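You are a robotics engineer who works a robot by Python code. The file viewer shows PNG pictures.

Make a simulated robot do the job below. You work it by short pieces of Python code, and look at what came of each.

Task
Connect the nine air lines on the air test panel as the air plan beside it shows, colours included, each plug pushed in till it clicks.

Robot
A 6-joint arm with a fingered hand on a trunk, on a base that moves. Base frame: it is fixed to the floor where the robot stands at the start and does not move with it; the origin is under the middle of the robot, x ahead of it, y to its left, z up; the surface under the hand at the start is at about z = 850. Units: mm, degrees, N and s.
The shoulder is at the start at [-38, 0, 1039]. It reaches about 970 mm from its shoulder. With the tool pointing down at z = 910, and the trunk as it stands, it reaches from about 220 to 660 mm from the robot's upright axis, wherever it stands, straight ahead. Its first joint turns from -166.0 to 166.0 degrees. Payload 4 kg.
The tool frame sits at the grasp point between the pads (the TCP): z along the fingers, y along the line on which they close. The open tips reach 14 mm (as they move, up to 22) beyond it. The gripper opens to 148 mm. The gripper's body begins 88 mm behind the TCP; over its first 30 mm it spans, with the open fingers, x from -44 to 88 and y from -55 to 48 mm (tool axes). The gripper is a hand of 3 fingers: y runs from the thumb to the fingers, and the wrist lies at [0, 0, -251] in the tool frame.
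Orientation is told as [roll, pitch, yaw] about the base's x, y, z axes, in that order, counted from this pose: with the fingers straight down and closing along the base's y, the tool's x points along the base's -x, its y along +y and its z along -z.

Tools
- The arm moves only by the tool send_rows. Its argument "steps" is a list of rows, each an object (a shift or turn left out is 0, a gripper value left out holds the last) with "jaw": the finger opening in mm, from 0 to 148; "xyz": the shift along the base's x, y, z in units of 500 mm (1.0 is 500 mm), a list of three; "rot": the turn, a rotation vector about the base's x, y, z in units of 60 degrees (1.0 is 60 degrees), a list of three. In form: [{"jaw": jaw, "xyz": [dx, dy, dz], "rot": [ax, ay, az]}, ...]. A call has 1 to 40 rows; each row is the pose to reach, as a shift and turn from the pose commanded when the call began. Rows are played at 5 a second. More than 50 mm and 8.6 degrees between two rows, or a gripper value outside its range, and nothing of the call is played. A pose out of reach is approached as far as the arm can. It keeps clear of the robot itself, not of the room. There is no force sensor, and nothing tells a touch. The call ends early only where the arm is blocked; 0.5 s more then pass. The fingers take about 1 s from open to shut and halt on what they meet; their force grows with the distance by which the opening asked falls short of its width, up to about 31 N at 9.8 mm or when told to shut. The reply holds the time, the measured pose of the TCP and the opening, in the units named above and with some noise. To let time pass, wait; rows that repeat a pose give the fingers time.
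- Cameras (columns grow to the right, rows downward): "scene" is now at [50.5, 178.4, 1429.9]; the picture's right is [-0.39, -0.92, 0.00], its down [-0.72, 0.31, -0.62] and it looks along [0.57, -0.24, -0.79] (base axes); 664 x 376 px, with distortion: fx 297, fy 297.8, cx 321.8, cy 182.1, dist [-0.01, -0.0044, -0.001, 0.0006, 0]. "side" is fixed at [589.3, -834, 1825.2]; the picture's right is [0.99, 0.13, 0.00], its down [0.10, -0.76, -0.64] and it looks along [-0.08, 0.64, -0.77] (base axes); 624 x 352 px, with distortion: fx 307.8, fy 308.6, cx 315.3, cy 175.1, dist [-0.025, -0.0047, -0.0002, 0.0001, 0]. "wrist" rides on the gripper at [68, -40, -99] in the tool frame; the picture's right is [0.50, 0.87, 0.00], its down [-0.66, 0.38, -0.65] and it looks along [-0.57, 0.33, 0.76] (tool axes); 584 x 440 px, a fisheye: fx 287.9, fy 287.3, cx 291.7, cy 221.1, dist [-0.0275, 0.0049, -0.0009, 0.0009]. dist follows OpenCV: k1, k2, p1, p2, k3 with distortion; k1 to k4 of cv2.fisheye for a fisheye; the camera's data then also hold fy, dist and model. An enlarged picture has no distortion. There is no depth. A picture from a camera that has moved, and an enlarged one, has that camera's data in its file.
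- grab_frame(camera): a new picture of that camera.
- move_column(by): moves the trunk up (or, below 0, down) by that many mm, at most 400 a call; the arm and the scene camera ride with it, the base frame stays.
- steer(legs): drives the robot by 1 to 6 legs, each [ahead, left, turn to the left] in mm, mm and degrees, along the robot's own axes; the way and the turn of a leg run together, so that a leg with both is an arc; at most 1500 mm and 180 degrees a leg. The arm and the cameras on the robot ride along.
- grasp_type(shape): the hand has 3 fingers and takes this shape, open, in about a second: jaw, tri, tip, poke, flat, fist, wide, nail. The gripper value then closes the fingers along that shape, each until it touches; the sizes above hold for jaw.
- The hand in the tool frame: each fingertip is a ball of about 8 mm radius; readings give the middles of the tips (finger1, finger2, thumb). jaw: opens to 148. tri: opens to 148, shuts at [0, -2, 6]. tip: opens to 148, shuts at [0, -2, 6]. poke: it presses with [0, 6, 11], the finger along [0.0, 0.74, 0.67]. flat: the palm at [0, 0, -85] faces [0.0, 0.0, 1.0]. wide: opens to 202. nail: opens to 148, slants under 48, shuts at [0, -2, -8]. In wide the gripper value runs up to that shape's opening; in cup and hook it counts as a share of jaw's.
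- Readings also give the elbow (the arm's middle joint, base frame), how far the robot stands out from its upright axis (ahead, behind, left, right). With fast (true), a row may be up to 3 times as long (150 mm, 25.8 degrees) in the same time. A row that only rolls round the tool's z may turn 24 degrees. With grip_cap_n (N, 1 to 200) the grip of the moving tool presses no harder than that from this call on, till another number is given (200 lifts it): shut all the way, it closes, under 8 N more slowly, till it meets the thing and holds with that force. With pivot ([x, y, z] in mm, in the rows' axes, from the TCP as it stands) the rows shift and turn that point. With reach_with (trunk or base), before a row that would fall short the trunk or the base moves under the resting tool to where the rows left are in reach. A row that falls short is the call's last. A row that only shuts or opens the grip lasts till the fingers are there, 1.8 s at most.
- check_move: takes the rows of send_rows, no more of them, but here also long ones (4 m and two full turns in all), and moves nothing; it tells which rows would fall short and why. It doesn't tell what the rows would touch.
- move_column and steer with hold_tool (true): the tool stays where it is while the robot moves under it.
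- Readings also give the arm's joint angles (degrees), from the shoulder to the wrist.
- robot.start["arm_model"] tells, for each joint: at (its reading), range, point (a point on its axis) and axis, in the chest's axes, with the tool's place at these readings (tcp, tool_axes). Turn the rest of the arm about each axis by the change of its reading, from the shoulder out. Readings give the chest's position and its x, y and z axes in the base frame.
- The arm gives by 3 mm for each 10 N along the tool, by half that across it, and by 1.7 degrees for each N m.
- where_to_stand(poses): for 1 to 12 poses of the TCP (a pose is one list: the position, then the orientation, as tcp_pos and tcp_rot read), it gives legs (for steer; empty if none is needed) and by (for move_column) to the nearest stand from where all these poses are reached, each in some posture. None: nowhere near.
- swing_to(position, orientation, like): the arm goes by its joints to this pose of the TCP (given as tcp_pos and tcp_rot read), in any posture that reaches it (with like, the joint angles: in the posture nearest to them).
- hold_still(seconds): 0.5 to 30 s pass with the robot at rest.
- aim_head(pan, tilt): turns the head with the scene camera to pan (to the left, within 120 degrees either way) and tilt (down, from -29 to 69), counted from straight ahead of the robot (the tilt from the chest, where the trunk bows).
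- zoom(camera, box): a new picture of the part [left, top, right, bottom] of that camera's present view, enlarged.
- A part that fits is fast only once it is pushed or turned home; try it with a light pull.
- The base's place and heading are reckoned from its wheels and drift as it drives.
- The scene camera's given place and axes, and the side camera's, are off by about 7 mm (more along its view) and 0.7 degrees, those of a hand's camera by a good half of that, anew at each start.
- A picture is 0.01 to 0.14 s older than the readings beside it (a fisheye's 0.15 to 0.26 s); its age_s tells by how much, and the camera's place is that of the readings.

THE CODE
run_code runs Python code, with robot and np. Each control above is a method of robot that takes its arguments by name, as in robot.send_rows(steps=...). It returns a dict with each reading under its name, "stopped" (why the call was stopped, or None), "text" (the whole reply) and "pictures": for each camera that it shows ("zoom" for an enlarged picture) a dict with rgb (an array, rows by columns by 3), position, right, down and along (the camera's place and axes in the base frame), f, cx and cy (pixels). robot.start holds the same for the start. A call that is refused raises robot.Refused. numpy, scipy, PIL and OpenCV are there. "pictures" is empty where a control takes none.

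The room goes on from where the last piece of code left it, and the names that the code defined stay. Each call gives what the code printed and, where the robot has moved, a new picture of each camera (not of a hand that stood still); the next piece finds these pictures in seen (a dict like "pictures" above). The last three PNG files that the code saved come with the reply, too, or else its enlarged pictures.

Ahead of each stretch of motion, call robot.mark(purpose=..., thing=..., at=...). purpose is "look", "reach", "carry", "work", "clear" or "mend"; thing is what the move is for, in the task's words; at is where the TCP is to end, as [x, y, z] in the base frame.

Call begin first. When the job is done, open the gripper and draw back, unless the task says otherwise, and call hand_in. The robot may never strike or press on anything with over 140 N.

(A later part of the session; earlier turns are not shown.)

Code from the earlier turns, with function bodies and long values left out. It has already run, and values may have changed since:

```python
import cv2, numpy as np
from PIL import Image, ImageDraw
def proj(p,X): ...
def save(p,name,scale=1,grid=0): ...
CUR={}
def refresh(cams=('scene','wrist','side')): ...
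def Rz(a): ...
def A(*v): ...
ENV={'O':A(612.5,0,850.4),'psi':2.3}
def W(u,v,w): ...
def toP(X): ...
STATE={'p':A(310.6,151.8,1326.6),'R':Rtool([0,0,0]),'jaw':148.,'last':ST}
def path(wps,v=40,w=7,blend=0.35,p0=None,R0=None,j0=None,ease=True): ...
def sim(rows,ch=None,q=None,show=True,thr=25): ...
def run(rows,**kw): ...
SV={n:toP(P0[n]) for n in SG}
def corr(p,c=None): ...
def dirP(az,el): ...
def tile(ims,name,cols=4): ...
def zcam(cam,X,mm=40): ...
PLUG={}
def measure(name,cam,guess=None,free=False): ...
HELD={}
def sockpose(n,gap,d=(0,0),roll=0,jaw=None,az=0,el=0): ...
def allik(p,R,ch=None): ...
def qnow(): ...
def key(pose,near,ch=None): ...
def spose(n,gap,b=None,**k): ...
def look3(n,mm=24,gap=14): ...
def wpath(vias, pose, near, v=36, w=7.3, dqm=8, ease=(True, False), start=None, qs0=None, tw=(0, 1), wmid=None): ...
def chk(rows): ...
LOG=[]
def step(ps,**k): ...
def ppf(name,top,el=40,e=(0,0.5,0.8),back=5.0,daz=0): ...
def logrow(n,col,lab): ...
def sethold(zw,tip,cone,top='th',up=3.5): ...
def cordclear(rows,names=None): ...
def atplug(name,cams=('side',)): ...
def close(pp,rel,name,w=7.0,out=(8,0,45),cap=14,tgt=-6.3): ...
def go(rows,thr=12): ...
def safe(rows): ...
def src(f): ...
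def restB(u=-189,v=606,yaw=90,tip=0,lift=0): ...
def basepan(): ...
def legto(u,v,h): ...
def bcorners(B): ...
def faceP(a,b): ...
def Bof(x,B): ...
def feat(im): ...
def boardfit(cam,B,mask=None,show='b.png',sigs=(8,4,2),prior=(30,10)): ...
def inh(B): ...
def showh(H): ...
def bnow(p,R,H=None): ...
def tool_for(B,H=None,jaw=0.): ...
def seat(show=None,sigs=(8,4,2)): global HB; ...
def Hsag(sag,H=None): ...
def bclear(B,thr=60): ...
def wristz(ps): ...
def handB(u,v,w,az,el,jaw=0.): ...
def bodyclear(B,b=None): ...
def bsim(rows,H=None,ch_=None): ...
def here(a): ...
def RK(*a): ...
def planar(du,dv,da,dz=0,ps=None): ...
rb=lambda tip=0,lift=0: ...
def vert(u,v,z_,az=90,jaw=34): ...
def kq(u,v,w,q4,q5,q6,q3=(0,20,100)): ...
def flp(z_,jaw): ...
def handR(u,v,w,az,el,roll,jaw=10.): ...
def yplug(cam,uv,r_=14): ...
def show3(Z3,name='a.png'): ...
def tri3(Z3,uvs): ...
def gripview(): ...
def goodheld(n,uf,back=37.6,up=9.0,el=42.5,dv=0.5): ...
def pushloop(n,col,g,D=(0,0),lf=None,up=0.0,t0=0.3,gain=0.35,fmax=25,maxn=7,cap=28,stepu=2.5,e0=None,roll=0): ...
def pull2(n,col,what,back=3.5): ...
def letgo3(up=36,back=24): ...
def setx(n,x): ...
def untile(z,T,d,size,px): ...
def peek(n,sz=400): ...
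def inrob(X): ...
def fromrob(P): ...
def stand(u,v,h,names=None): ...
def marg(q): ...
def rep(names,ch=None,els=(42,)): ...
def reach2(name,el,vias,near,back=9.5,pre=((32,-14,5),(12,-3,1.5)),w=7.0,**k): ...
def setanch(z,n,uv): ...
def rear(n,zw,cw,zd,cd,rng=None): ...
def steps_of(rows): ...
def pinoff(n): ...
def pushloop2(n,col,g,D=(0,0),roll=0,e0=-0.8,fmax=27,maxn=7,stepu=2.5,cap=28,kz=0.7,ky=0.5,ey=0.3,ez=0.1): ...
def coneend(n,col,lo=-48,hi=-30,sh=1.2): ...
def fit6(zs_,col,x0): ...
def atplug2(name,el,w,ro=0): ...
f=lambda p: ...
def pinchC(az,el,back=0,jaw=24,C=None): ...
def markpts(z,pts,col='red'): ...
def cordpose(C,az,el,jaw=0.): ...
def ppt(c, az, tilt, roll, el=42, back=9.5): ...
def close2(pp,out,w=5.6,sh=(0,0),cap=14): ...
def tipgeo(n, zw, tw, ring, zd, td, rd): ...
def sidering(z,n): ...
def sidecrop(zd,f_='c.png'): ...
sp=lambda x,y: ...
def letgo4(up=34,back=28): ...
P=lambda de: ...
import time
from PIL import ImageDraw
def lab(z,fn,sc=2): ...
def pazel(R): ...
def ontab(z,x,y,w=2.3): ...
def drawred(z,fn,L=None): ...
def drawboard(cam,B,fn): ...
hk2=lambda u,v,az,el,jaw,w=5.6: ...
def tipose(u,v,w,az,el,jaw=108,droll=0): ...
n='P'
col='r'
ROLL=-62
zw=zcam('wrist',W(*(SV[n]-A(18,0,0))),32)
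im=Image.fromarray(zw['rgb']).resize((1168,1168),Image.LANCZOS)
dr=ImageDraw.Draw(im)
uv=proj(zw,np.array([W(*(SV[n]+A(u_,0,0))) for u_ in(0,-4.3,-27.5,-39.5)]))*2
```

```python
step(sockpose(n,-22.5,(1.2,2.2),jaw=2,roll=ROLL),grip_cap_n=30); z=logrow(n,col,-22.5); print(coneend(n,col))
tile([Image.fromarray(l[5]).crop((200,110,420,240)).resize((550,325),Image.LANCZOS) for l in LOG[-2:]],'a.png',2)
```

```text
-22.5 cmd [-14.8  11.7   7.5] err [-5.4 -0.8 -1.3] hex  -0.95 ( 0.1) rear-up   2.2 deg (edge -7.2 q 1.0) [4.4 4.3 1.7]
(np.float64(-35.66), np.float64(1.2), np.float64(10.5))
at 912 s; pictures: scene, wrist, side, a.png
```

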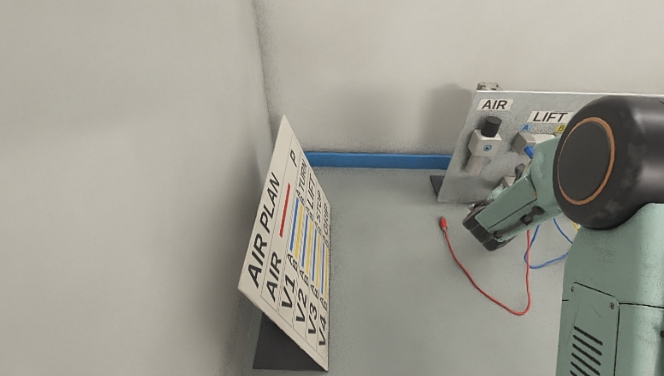

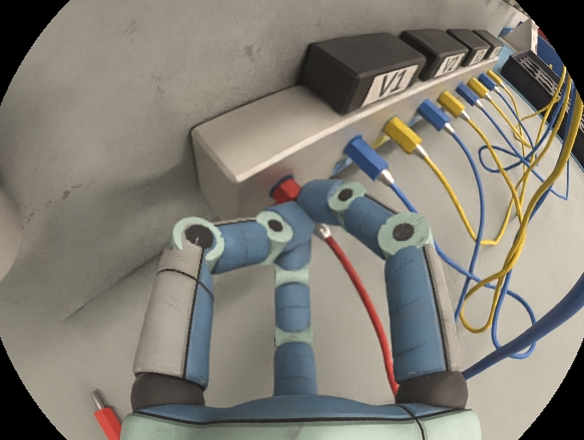

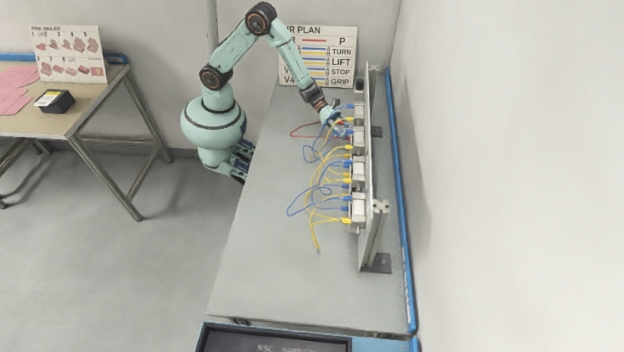

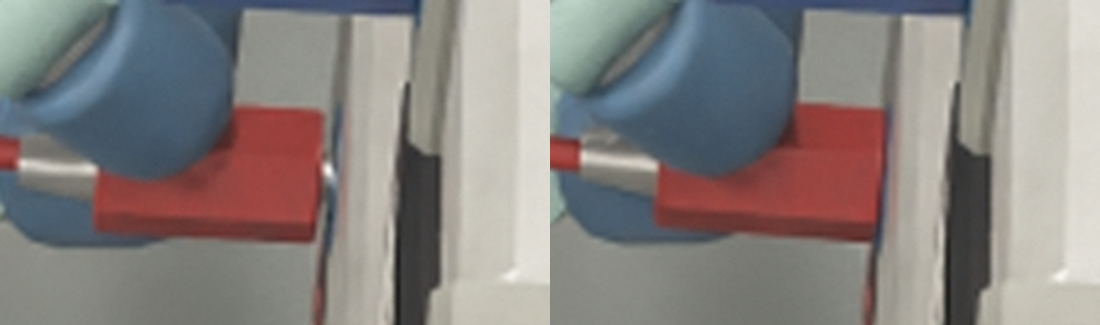

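```python
step(sockpose(n,-23.6,(0.5,1.3),jaw=2,roll=ROLL),grip_cap_n=30); z=logrow(n,col,-23.6); print(coneend(n,col))
tp=LOG[-1][2]; tgt=W(*(SV[n]+A(tp[0]-3.6,10.0,5.5)))
robot.mark(purpose='work',thing='light pull on the red plug in P',at=tgt.tolist())
run(path([(tgt,STATE['R'],8.)],v=5,ease=False),grip_cap_n=14); z=logrow(n,col,'pull'); print(coneend(n,col))
tile([Image.fromarray(l[5]).crop((200,110,420,240)).resize((550,325),Image.LANCZOS) for l in LOG[-3:]],'a.png',3)
```

```text
-23.6 cmd [-13.7  11.    6.6] err [-6.4 -0.1 -0.4] hex  -0.63 (-0.0) rear-up  -0.2 deg (edge -7.2 q 1.0) [4.4 4.3 1.7]
(np.float64(-35.44), np.float64(0.7), np.float64(9.8))
t 913.9 stopped None tcp [591.4, 162.3, 930.3] [-41.2, 61.2, 95.4] err [1.8 1.8 0.2] [ 0.1 -0.2  0.3] open 10.6
  pull cmd [-23.7  10.    5.5] err [1.9 1.7 0.2] hex  -0.62 (-0.0) rear-up  -0.4 deg (edge -7.2 q 1.0) [ 2.6  1.5 -1.4]
(np.float64(-35.43), np.float64(0.7), np.float64(10.2))
at 914 s; pictures: scene, wrist, side, a.png
```

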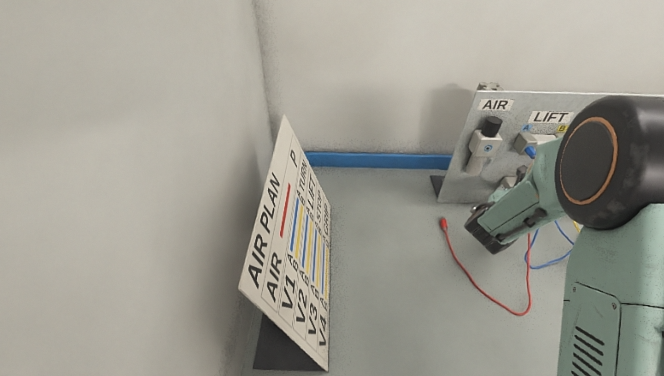

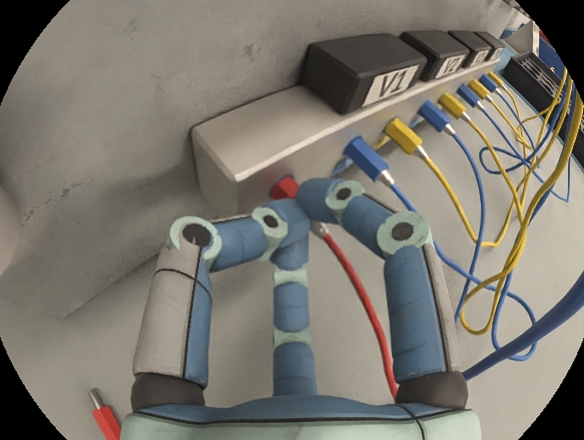

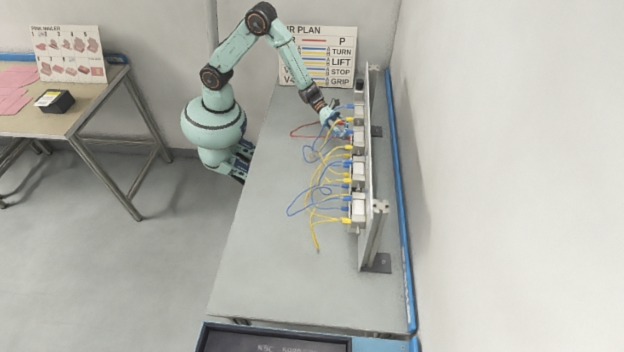

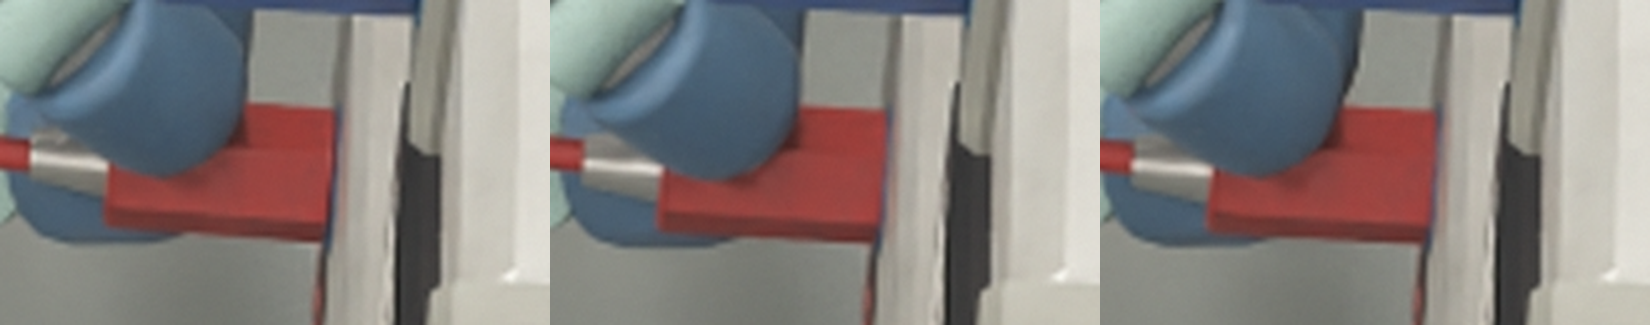

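```python
refresh(); z_=corr(CUR['scene'],'scene'); g_=ontab(z_,444,224,7); print(g_)
zs=zcam('scene',W(*g_),60); save(zs,'b.png')
PLUG['Ra']=(g_[0],g_[1],0); measure('Ra','scene').save('a.png')
print([q.round() for q in allik(*ppf('Ra','th',42,back=9.5)(7)[:2])],qnow().round())
```

```text
[-44.9 313.    7. ]
Ra scene [-45.5 313.6  -6.6] fit 0.86
[array([  16.,   21.,  125.,   -9.,  -24., -171.])] [  19.   28.  115. -138.   45.  -86.]
at 914 s; pictures: b.png, a.png
```

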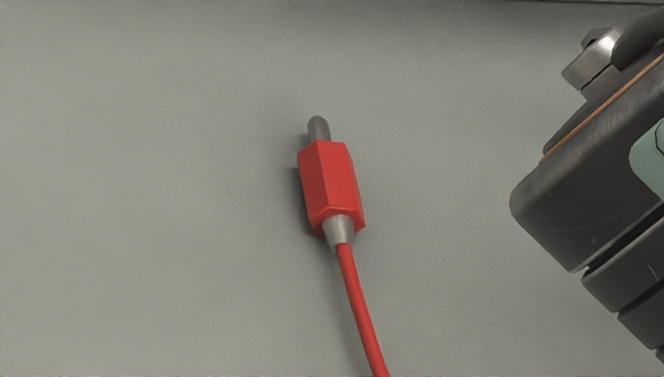

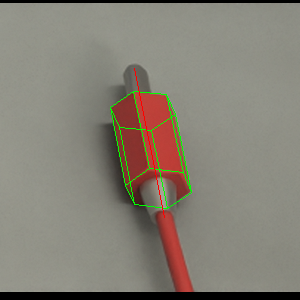

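```python
pp=ppf('Ra','th',42,back=9.5,daz=4)
print([q.round() for q in allik(*pp(7)[:2])])
p,R=STATE['p'],STATE['R']; d_=dirP(0,0); upH=Rz(ENV['psi'])@A(0,0.88,0.47)
lg=[(p-d_*1.2,R,15.),(p-d_*6.5+upH*2,R,21.)]
lg+=path([(p-d_*22+upH*30,R,26)],v=16,p0=lg[-1][0],j0=21,ease=False)
rows,qs=wpath([(-58,235,92),(-66,295,70)],pp(39,fwd=-12),(-16,-24,-166),start=lg[-1],v=28,ease=(False,False))
rows=lg+rows; rows+=path([pp(19,fwd=-4),pp(7)+(7,)],v=14,p0=rows[-1][0],R0=rows[-1][1],j0=rows[-1][2],ease=False)
chk(rows); cordclear(rows); print(qs[::2].round()); print([(toP(p).round(),round(j)) for p,R,j in rows[::2]])
```

```text
[array([  18.,   21.,  124.,  -20.,  -25., -165.]), array([ 18.,  21., 124., 160.,  25.,  15.])]
22 rows; ik err 0.0 max dq 8 limit margin 7 min|q5| 2 q [  18.1   21.4  124.4  -19.8  -25.2 -165. ] [(-2, 'tip-table', 21), (0, 'tip-manif', 0), (3, 'finger-manif', 0), (3, 'finger-table', 21)]
every row is in reach
cords {'B2': (115, 'finger', 1), 'B3': (6, 'finger', 3), 'Y2': (120, 'finger', 1), 'Y1': (85, 'tip', 1), 'B4': (233, 'tip', 1), 'Y3': (469, 'finger', 1), 'V1Aplug': (38, 'tip', 0), 'LAplug': (27, 'cam', 0)}
[[  15.   22.  119. -127.   42.  -93.]
 [  14.   18.  117. -111.   32. -104.]
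 [  14.   15.  115.  -95.   22. -114.]
 [  16.   13.  116.  -79.   12. -124.]
 [  18.   12.  118.  -63.    3. -135.]
 [  20.   13.  121.  -47.   -7. -145.]
 [  19.   14.  125.  -32.  -17. -156.]]
[(array([-25., 143.,  79.]), 15), (array([-38., 157.,  86.]), 24), (array([-48., 181.,  93.]), 26), (array([-53., 204.,  92.]), 26), (array([-57., 226.,  92.]), 27), (array([-60., 248.,  90.]), 27), (array([-64., 270.,  83.]), 27), (array([-66., 290.,  73.]), 28), (array([-65., 308.,  59.]), 28), (array([-60., 315.,  40.]), 28), (array([-54., 314.,  24.]), 28)]
at 914 s; pictures: scene, wrist, side
```

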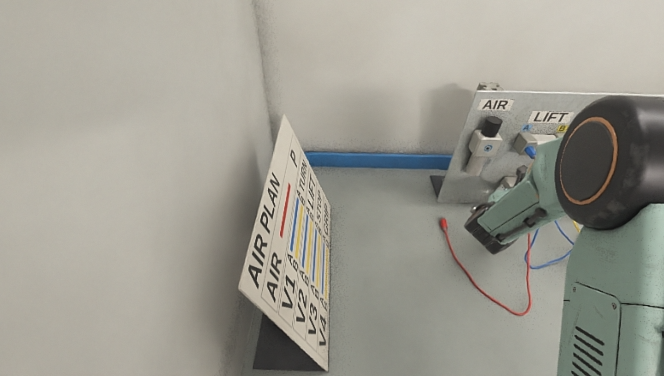

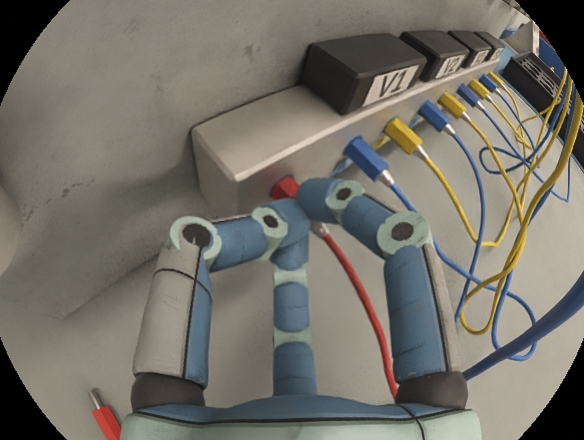

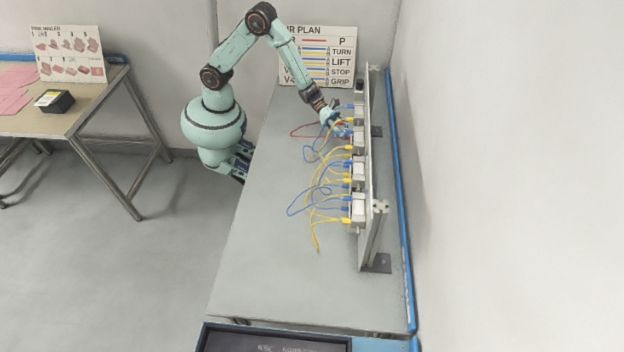

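```python
safe(rows)
robot.mark(purpose='clear',thing='red plug in P',at=rows[4][0].tolist())
r=run(rows[:5],grip_cap_n=8)
robot.mark(purpose='reach',thing='second plug of the red line',at=rows[-1][0].tolist())
r=run(rows[5:-4],grip_cap_n=8); print(r['stopped'],qnow().round()); refresh()
old=PLUG['Ra']; measure('Ra','wrist').save('a.png'); print(old,coneend('P','r'))
```

```text
t 915.4 stopped None tcp [562.0, 195.5, 944.8] [-37.1, 57.5, 96.7] err [-0.5 -1.   0.6] [ 0.  -0.3 -0.1] open 25.9
t 918.3 stopped None tcp [537.8, 328.9, 901.9] [-47.9, -0.1, 91.3] err [ 0.7 -0.5 -0. ] [ 0.1  0.1 -0.2] open 25.9
None [  18.   16.  126.  -24.  -22. -161.]
Ra wrist [-36.4 311.7  -6.8] fit 0.30
(np.float64(-45.52609558545036), np.float64(313.5691631249681), np.float64(-6.623068168566563)) (np.float64(-35.51), np.float64(0.7), np.float64(14.1))
at 918 s; pictures: scene, wrist, side, a.png
```

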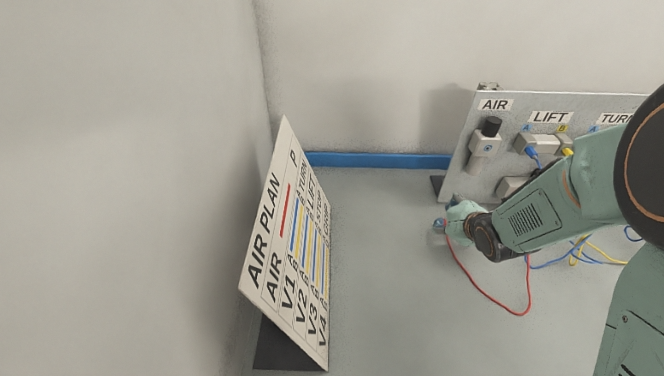

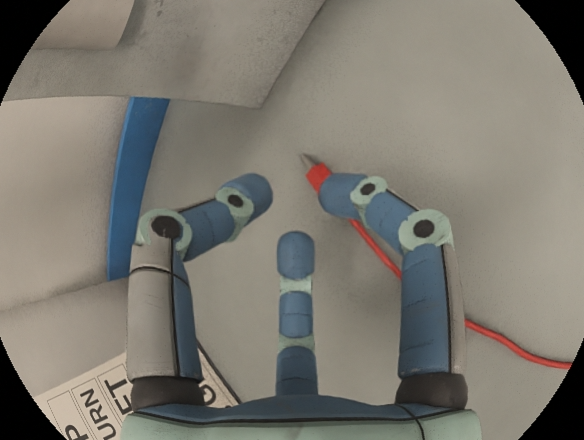

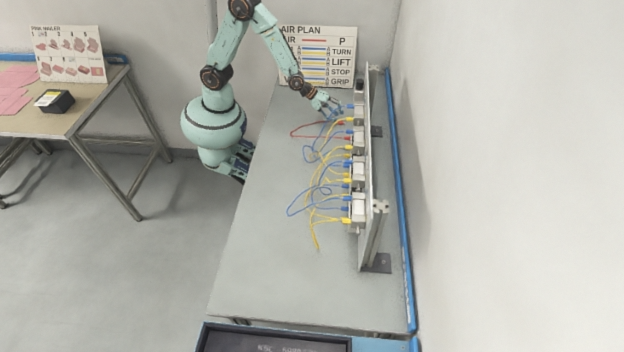

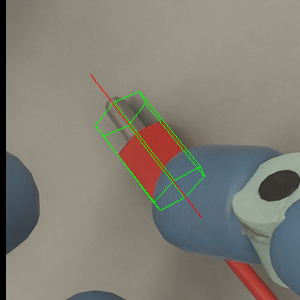

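```python
PLUG['Ra']=(old[0]-0.8,old[1]-1.5,old[2])
rows=path([pp(19,fwd=-4),pp(7)+(7,)],v=14,ease=False); safe(rows)
r=run(rows,grip_cap_n=8); print(r['stopped'],qnow().round())
rel=atplug('Ra')
```

```text
t 919.6 stopped None tcp [547.4, 328.9, 869.7] [-47.8, -0.1, 91.4] err [-1.   1.6 -0.2] [ 0.1  0.2 -0.1] open 25.9
None [  18.   21.  125.  -20.  -25. -165.]
Ra wrist [-46.3 311.7  -6.7] fit 0.84
tips mid [-11.1   1.2   5.4] wrist fit [ 0.  -0.4] -> tips rel. plug [-11.1   1.6] daz -0.1
at 920 s; pictures: scene, wrist, side, m.png
```

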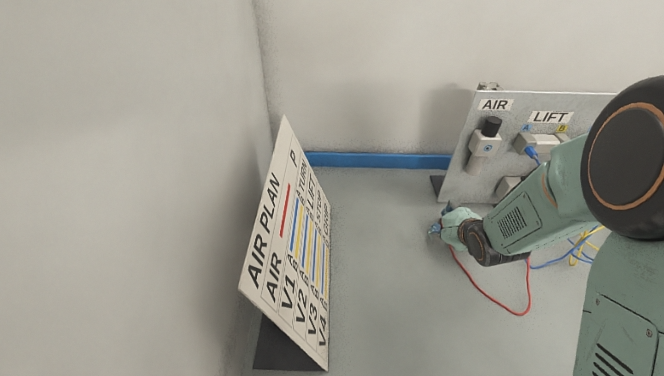

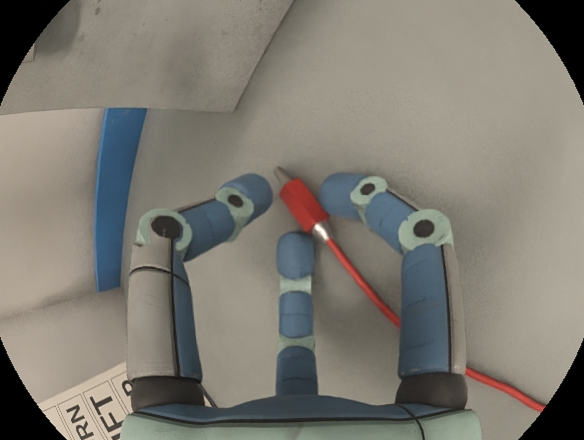

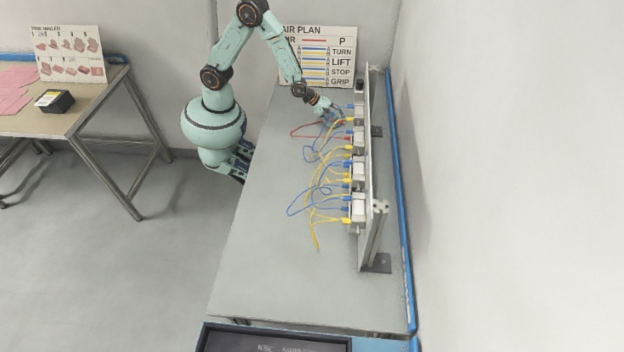

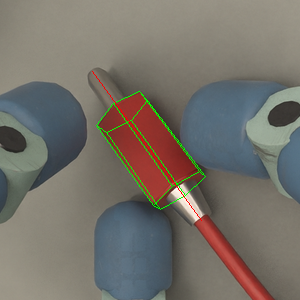

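```python
close(pp,rel,'Ra',w=6.0,out=(-8,-8,60),tgt=-8.7); zw=gripview()
```

```text
t 921.0 stopped None tcp [548.5, 326.8, 866.3] [-47.8, -0.1, 91.4] err [-0.1  1.  -0.2] [ 0.1  0.2 -0.1] open 19.8
[[13.1, 4.4, 4.0], [-11.9, 3.9, 4.6], [0.5, -10.1, 2.3]]
t 922.7 stopped None tcp [539.6, 317.8, 925.8] [-47.9, -0.1, 91.3] err [-0.6 -0.4 -0.7] [ 0.1  0.1 -0.2] open 16.2
[[11.2, 2.7, 2.6], [-10.9, 1.8, 3.4], [0.7, -5.7, 0.5]]
at 923 s; pictures: scene, wrist, side, a.png, b.png
```

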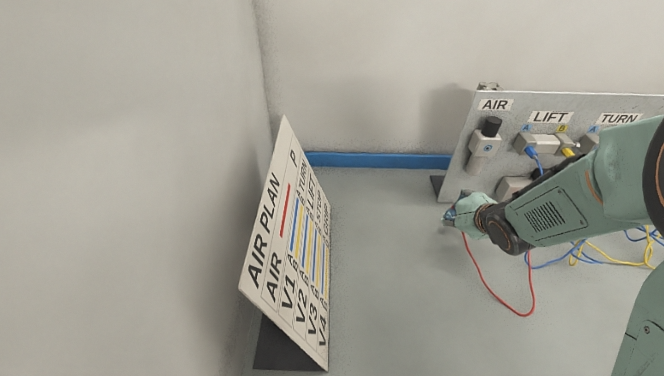

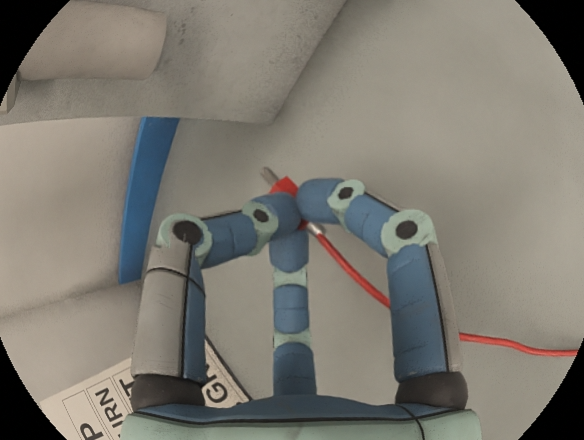

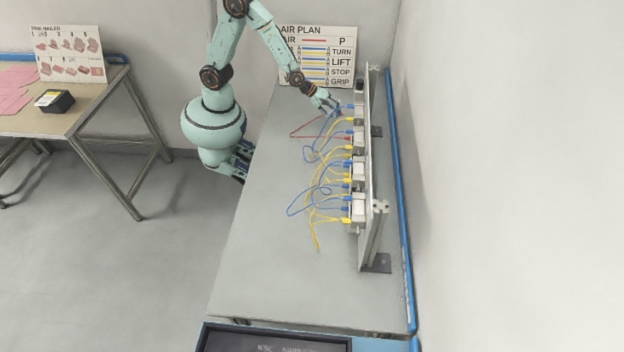

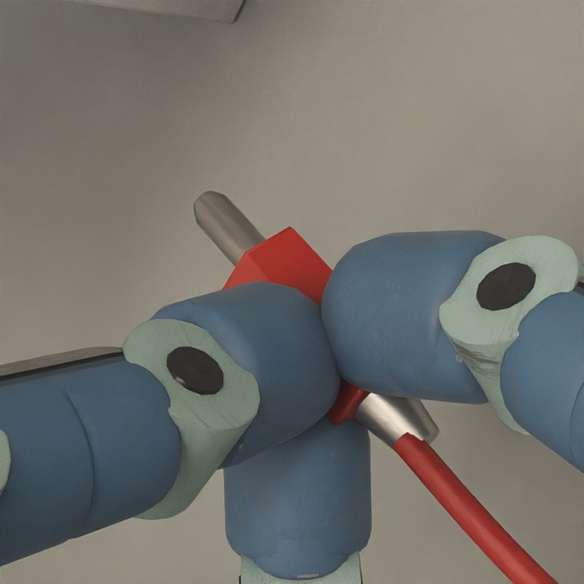

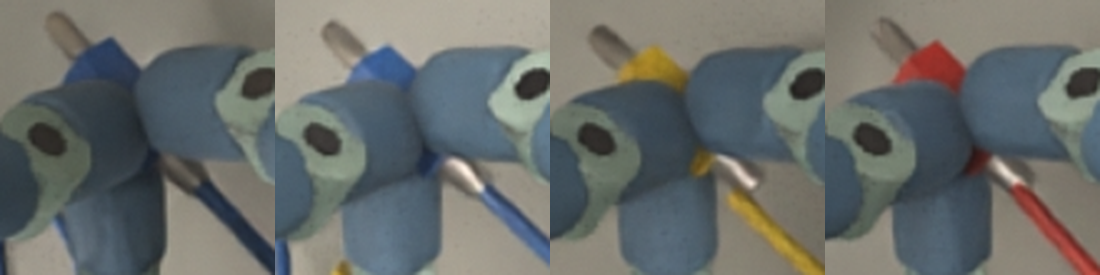

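```python
sethold(zw,(206,201),(422,439),up=6)
n='AIR'; col='r'
for ro in(-15,-25,-35,-45,-55): print(ro,[q.round() for q in allik(*sockpose(n,0,roll=ro)[:2])])
ROLL=-40
ps=spose(n,10,roll=ROLL); qe=key(ps,(-90,10,-120))[0]; print(qe.round(),toP(ps[0]).round(),toP(STATE['p']).round())
rows,qs=wpath([(-72,288,140),(-68,270,205)],ps,qe[3:],v=26,ease=(True,True))
chk(rows); cordclear(rows); print(qs[::2].round()); print([toP(p+R@HELD['tip']).round() for p,R,j in rows]); print([tuple(int(x) for x in np.round(pazel(R))) for p,R,j in rows[::2]])
```

```text
tip [ -2.4 -18.9  34.7] cone [ 1.1 13.9 -3.2] pitch above tool z 40.9 yaw -4.1
{'tip': array([ -2.4, -21.4,  32.3]), 'ax': array([-0.1, -0.7,  0.7]), 'top': 'th'}
-15 [array([  17.,    3.,  110.,  -34.,   13., -163.]), array([ 17.,   3., 110., 146., -13.,  17.])]
-25 [array([  13.,    3.,  112.,  -72.,   19., -130.]), array([ 13.,   3., 112., 108., -19.,  50.])]
-35 [array([   9.,    4.,  114.,  -90.,   28., -116.]), array([  9.,   4., 114.,  90., -28.,  64.])]
-45 [array([   6.,    6.,  115., -101.,   37., -111.]), array([  6.,   6., 115.,  79., -37.,  69.])]
-55 [array([   3.,    9.,  117., -108.,   47., -109.]), array([  3.,   9., 117.,  72., -47.,  71.])]
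[   7.    4.  116.  -97.   32. -112.] [-48. 265. 219.] [-62. 304.  75.]
10 rows; ik err 0.0 max dq 8 limit margin 22 min|q5| 1 q [   7.2    4.   116.5  -97.4   32.4 -111.7] []
every row is in reach
cords {'B2': (195, 'cam', 0), 'B3': (59, 'cam', 0), 'Y2': (211, 'cam', 0), 'Y1': (218, 'cam', 0), 'B4': (339, 'cam', 0), 'Y3': (565, 'cam', 0), 'V1Aplug': (183, 'cam', 0), 'LAplug': (74, 'tip', 9)}
[[  20.   12.  124.  -37.  -16. -150.]
 [  19.    7.  122.  -51.   -5. -141.]
 [  16.    3.  120.  -65.    7. -132.]
 [  12.    1.  119.  -80.   18. -123.]
 [   8.    3.  117.  -94.   30. -114.]]
[array([-26., 303.,  77.]), array([-30., 299.,  93.]), array([-33., 294., 109.]), array([-34., 289., 125.]), array([-35., 284., 142.]), array([-34., 277., 161.]), array([-33., 271., 179.]), array([-31., 265., 195.]), array([-19., 260., 208.]), array([-10., 258., 213.])]
[(2, 4), (4, -1), (3, -3), (2, -3), (0, -1)]
at 923 s; pictures: scene, wrist, side
```

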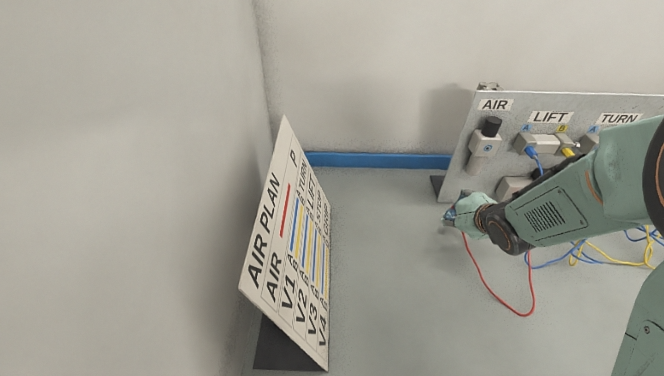

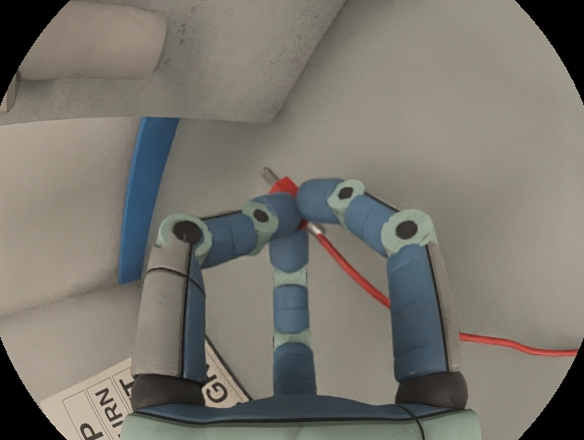

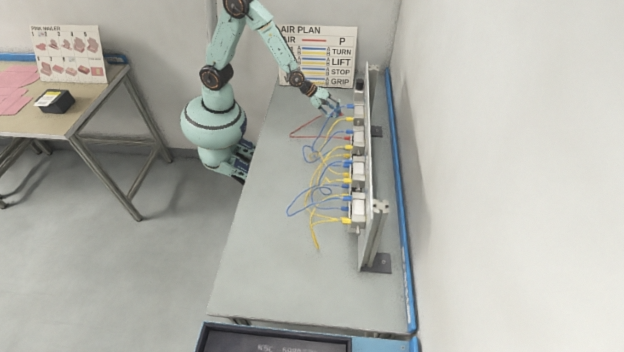

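```python
robot.mark(purpose='carry',thing='red line plug to AIR',at=rows[-1][0].tolist())
r=go(rows); print(qnow().round()); time.sleep(0.3); zw,zs,zd=look3(n); save(zw,'a.png'); save(zs,'b.png'); Image.fromarray(zd['rgb']).crop((140,110,400,240)).resize((1300,650),Image.LANCZOS).save('c.png'); rd=sidering(zd,n)
```

```text
t 925.1 stopped None tcp [558.4, 279.2, 1071.9] [-47.2, 44.3, 88.5] err [ 1.5 -0.6  1.3] [-0.1 -0.1  0.2] open 16.2
[   8.    4.  117.  -98.   32. -112.]
ring y 146 203 model [367.1 175.4]
at 925 s; pictures: scene, wrist, side, a.png, b.png, c.png
```

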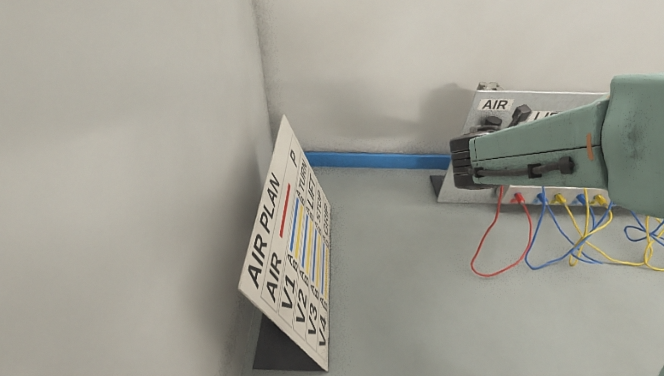

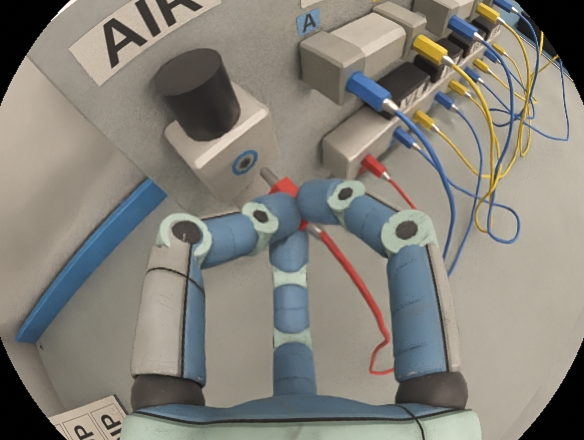

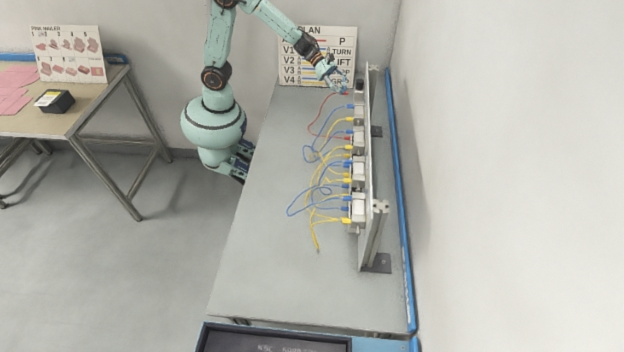

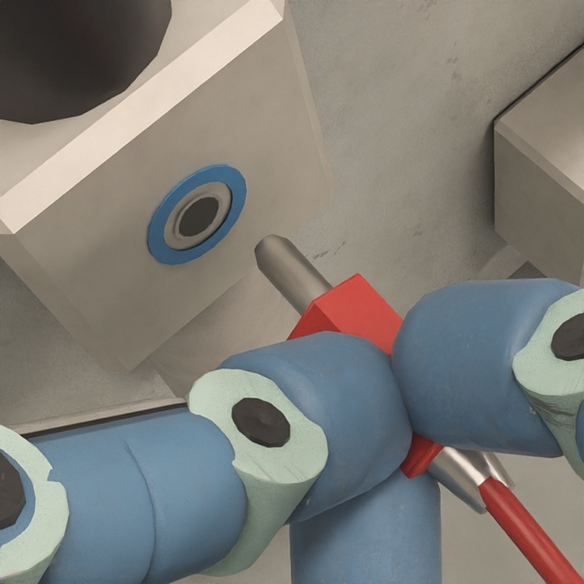

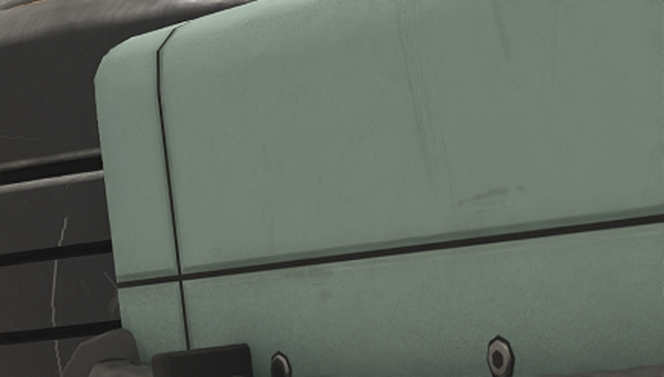

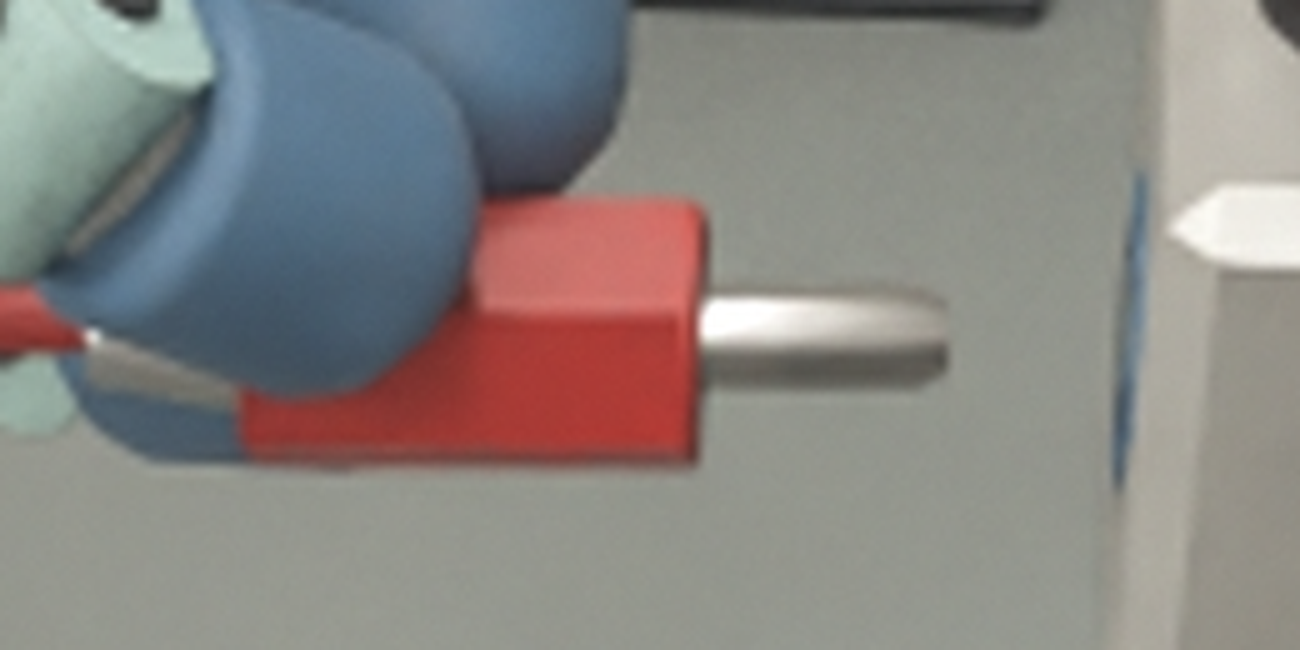

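```python
tipgeo(n,zw,(266,247),(197,214),zd,(329,177),(365.5,175.7))
x=align2(n,col,zw,(266,247),(496,496),None,None,None,zd,(329,177),(157,177),upd=False); print(x)
print([ (c,CUR[c].get('age_s')) for c in CUR])
```

```text
tip [-11.   -3.3   0.8] miss [0.7 0.7] rays [array([ 0.5, -0.2, -0.8]), array([ 0. ,  0.8, -0.6])]
wrist ring shift [-0.5 -1.3 -0.1] dia 17.5
side tilt -6.7 q 0.8
tip rel. socket [-11.4  -3.3   1.4] az -0.8 el -6.5; side shift 0.8 -0.3 wrist range 1.2 res 8.2 | model [-10.3  -1.3   0.9] 0.2 -0.1
[-11.4  -3.3   1.4  -0.8  -6.5   0.8   1.2  -0.3]
[('scene', 0.083), ('wrist', 0.189), ('side', 0.086)]
at 925 s; pictures: al.png
```

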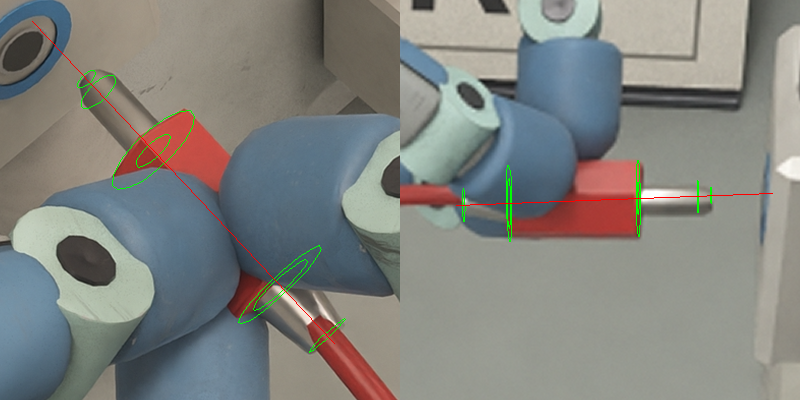

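```python
setx(n,(-11.0,-2.6,1.2,-1.2,-4.4))
ps=sockpose(n,2.2,jaw=8,roll=ROLL); rows=path([ps],v=5,w=3,ease=False); sim(rows)
run(rows); r=robot.hold_still(seconds=0.5); STATE['last']=r
zw,zs,zd=look3(n); Image.fromarray(zd['rgb']).crop((140,110,400,240)).resize((1300,650),Image.LANCZOS).save('c.png'); rd=sidering(zd,n); save(zw,'b.png')
uv=proj(zw,np.array([W(*SV[n])]))[0]; ox,oy=int(uv[0]-70),int(uv[1]-70); print(ox,oy); Image.fromarray(zw['rgb']).crop((ox,oy,ox+200,oy+200)).resize((800,800),Image.LANCZOS).save('a.png')
```

```text
3 rows; ik err 0.0 max dq 7 limit margin 32 min|q5| 27 q [   9.1    4.2  111.5  -79.6   27.1 -130.5] [(17, 'finger-reg', 2), (17, 'tip-reg', 2)]
t 926.1 stopped None tcp [566.6, 280.8, 1073.7] [-40.9, 40.2, 94.0] err [ 0.7 -0.9  0.9] [-0.1  0.   0.1] open 15.9
ring y 147 203 model [367.1 175.4]
127 127
at 927 s; pictures: scene, wrist, side, c.png, b.png, a.png
```

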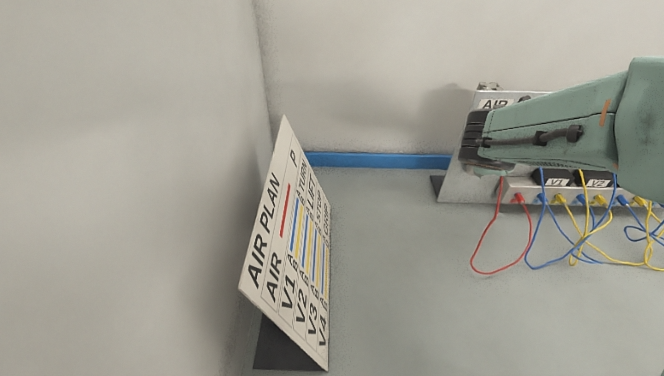

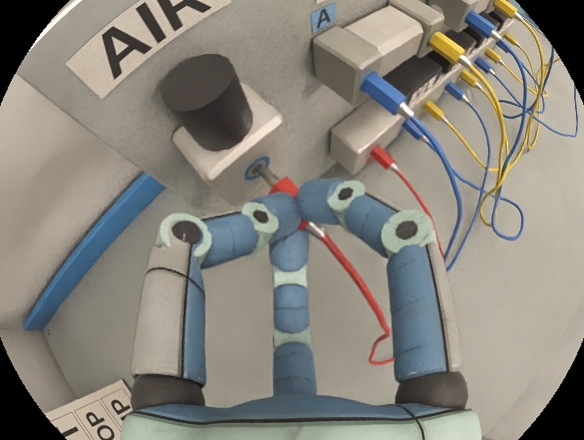

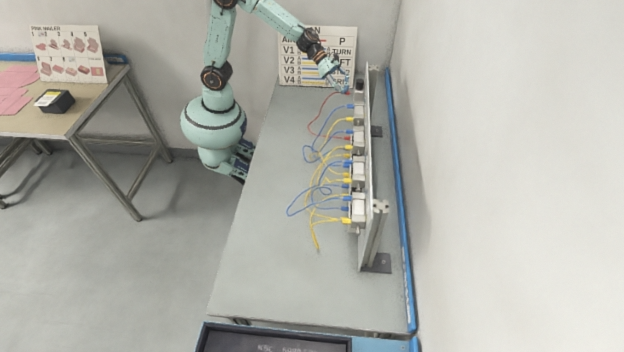

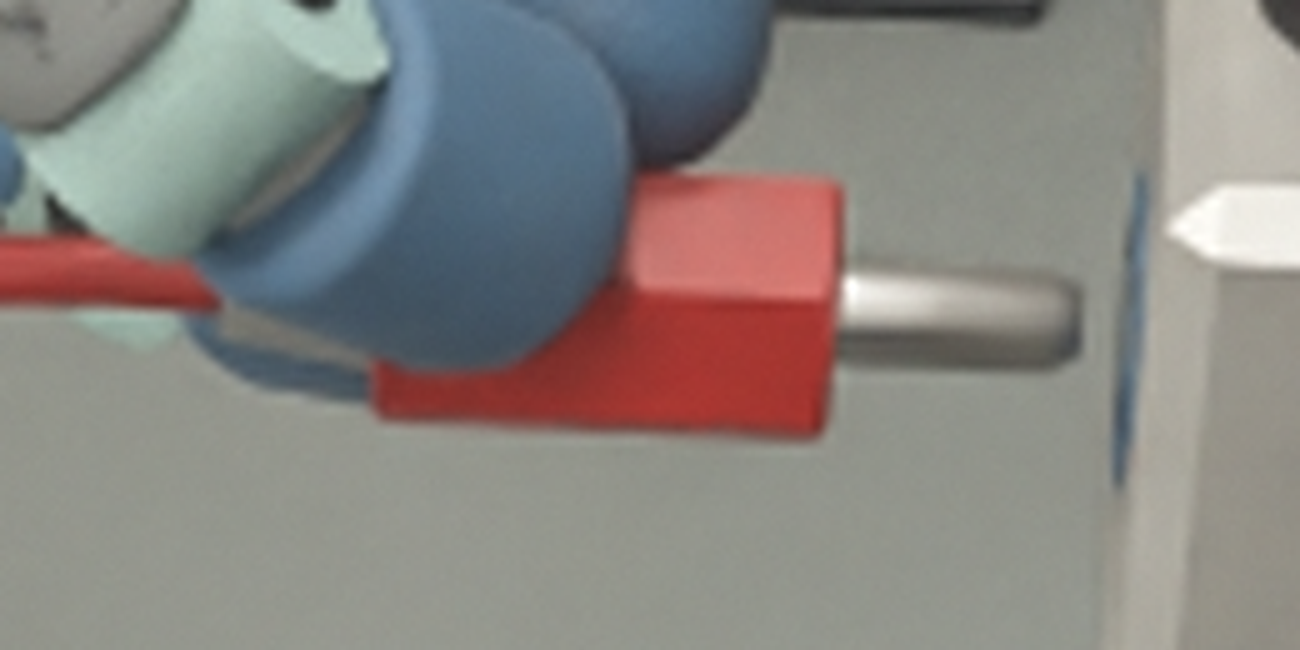

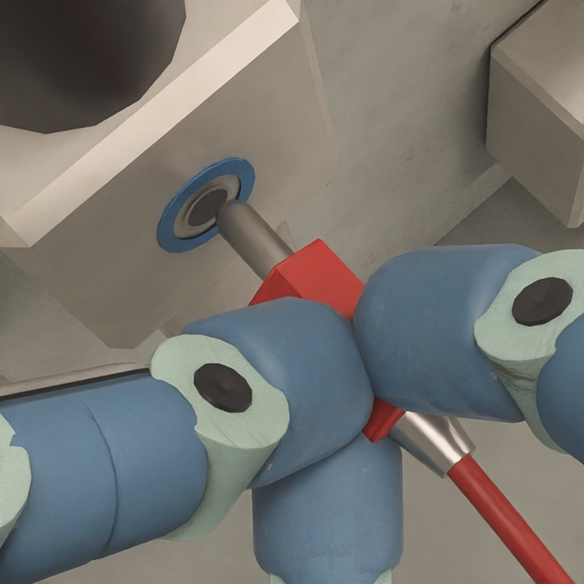

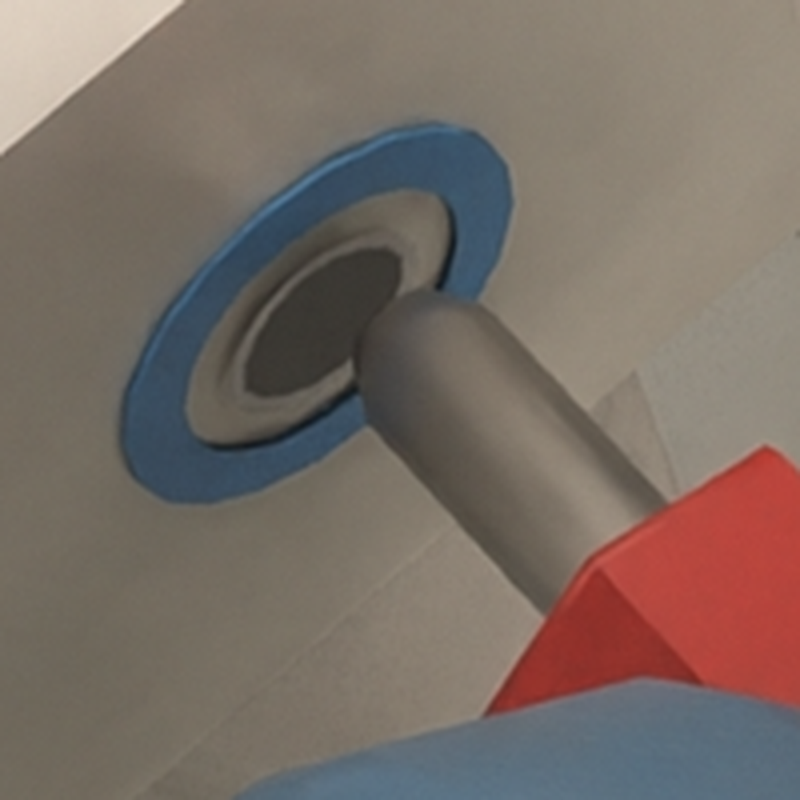

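```python
tipgeo(n,zw,(227,211),(206,205),zd,(355.9,173.9),(365.5,175.7))
setx(n,(-3.0,-1.3,1.4,0,0))
robot.mark(purpose='work',thing='push red plug into AIR',at=sockpose(n,-16,roll=ROLL)[0].tolist())
run([sockpose(n,0.0,jaw=8,roll=ROLL)]); r=robot.hold_still(seconds=0.5); STATE['last']=r
zw,zs,zd=look3(n); Image.fromarray(zd['rgb']).crop((140,110,400,240)).resize((1300,650),Image.LANCZOS).save('c.png')
uv=proj(zw,np.array([W(*SV[n])]))[0]; ox,oy=int(uv[0]-70),int(uv[1]-70); Image.fromarray(zw['rgb']).crop((ox,oy,ox+200,oy+200)).resize((800,800),Image.LANCZOS).save('a.png')
```

```text
tip [-3.1 -1.4  1.2] miss [0.3 0.3] rays [array([ 0.4, -0.1, -0.9]), array([ 0. ,  0.8, -0.6])]
t 927.2 stopped None tcp [569.0, 282.5, 1073.4] [-40.9, 40.2, 94.0] err [ 0.2 -0.7  2. ] [-0.1  0.   0.1] open 15.9
at 928 s; pictures: scene, wrist, side, c.png, a.png
```

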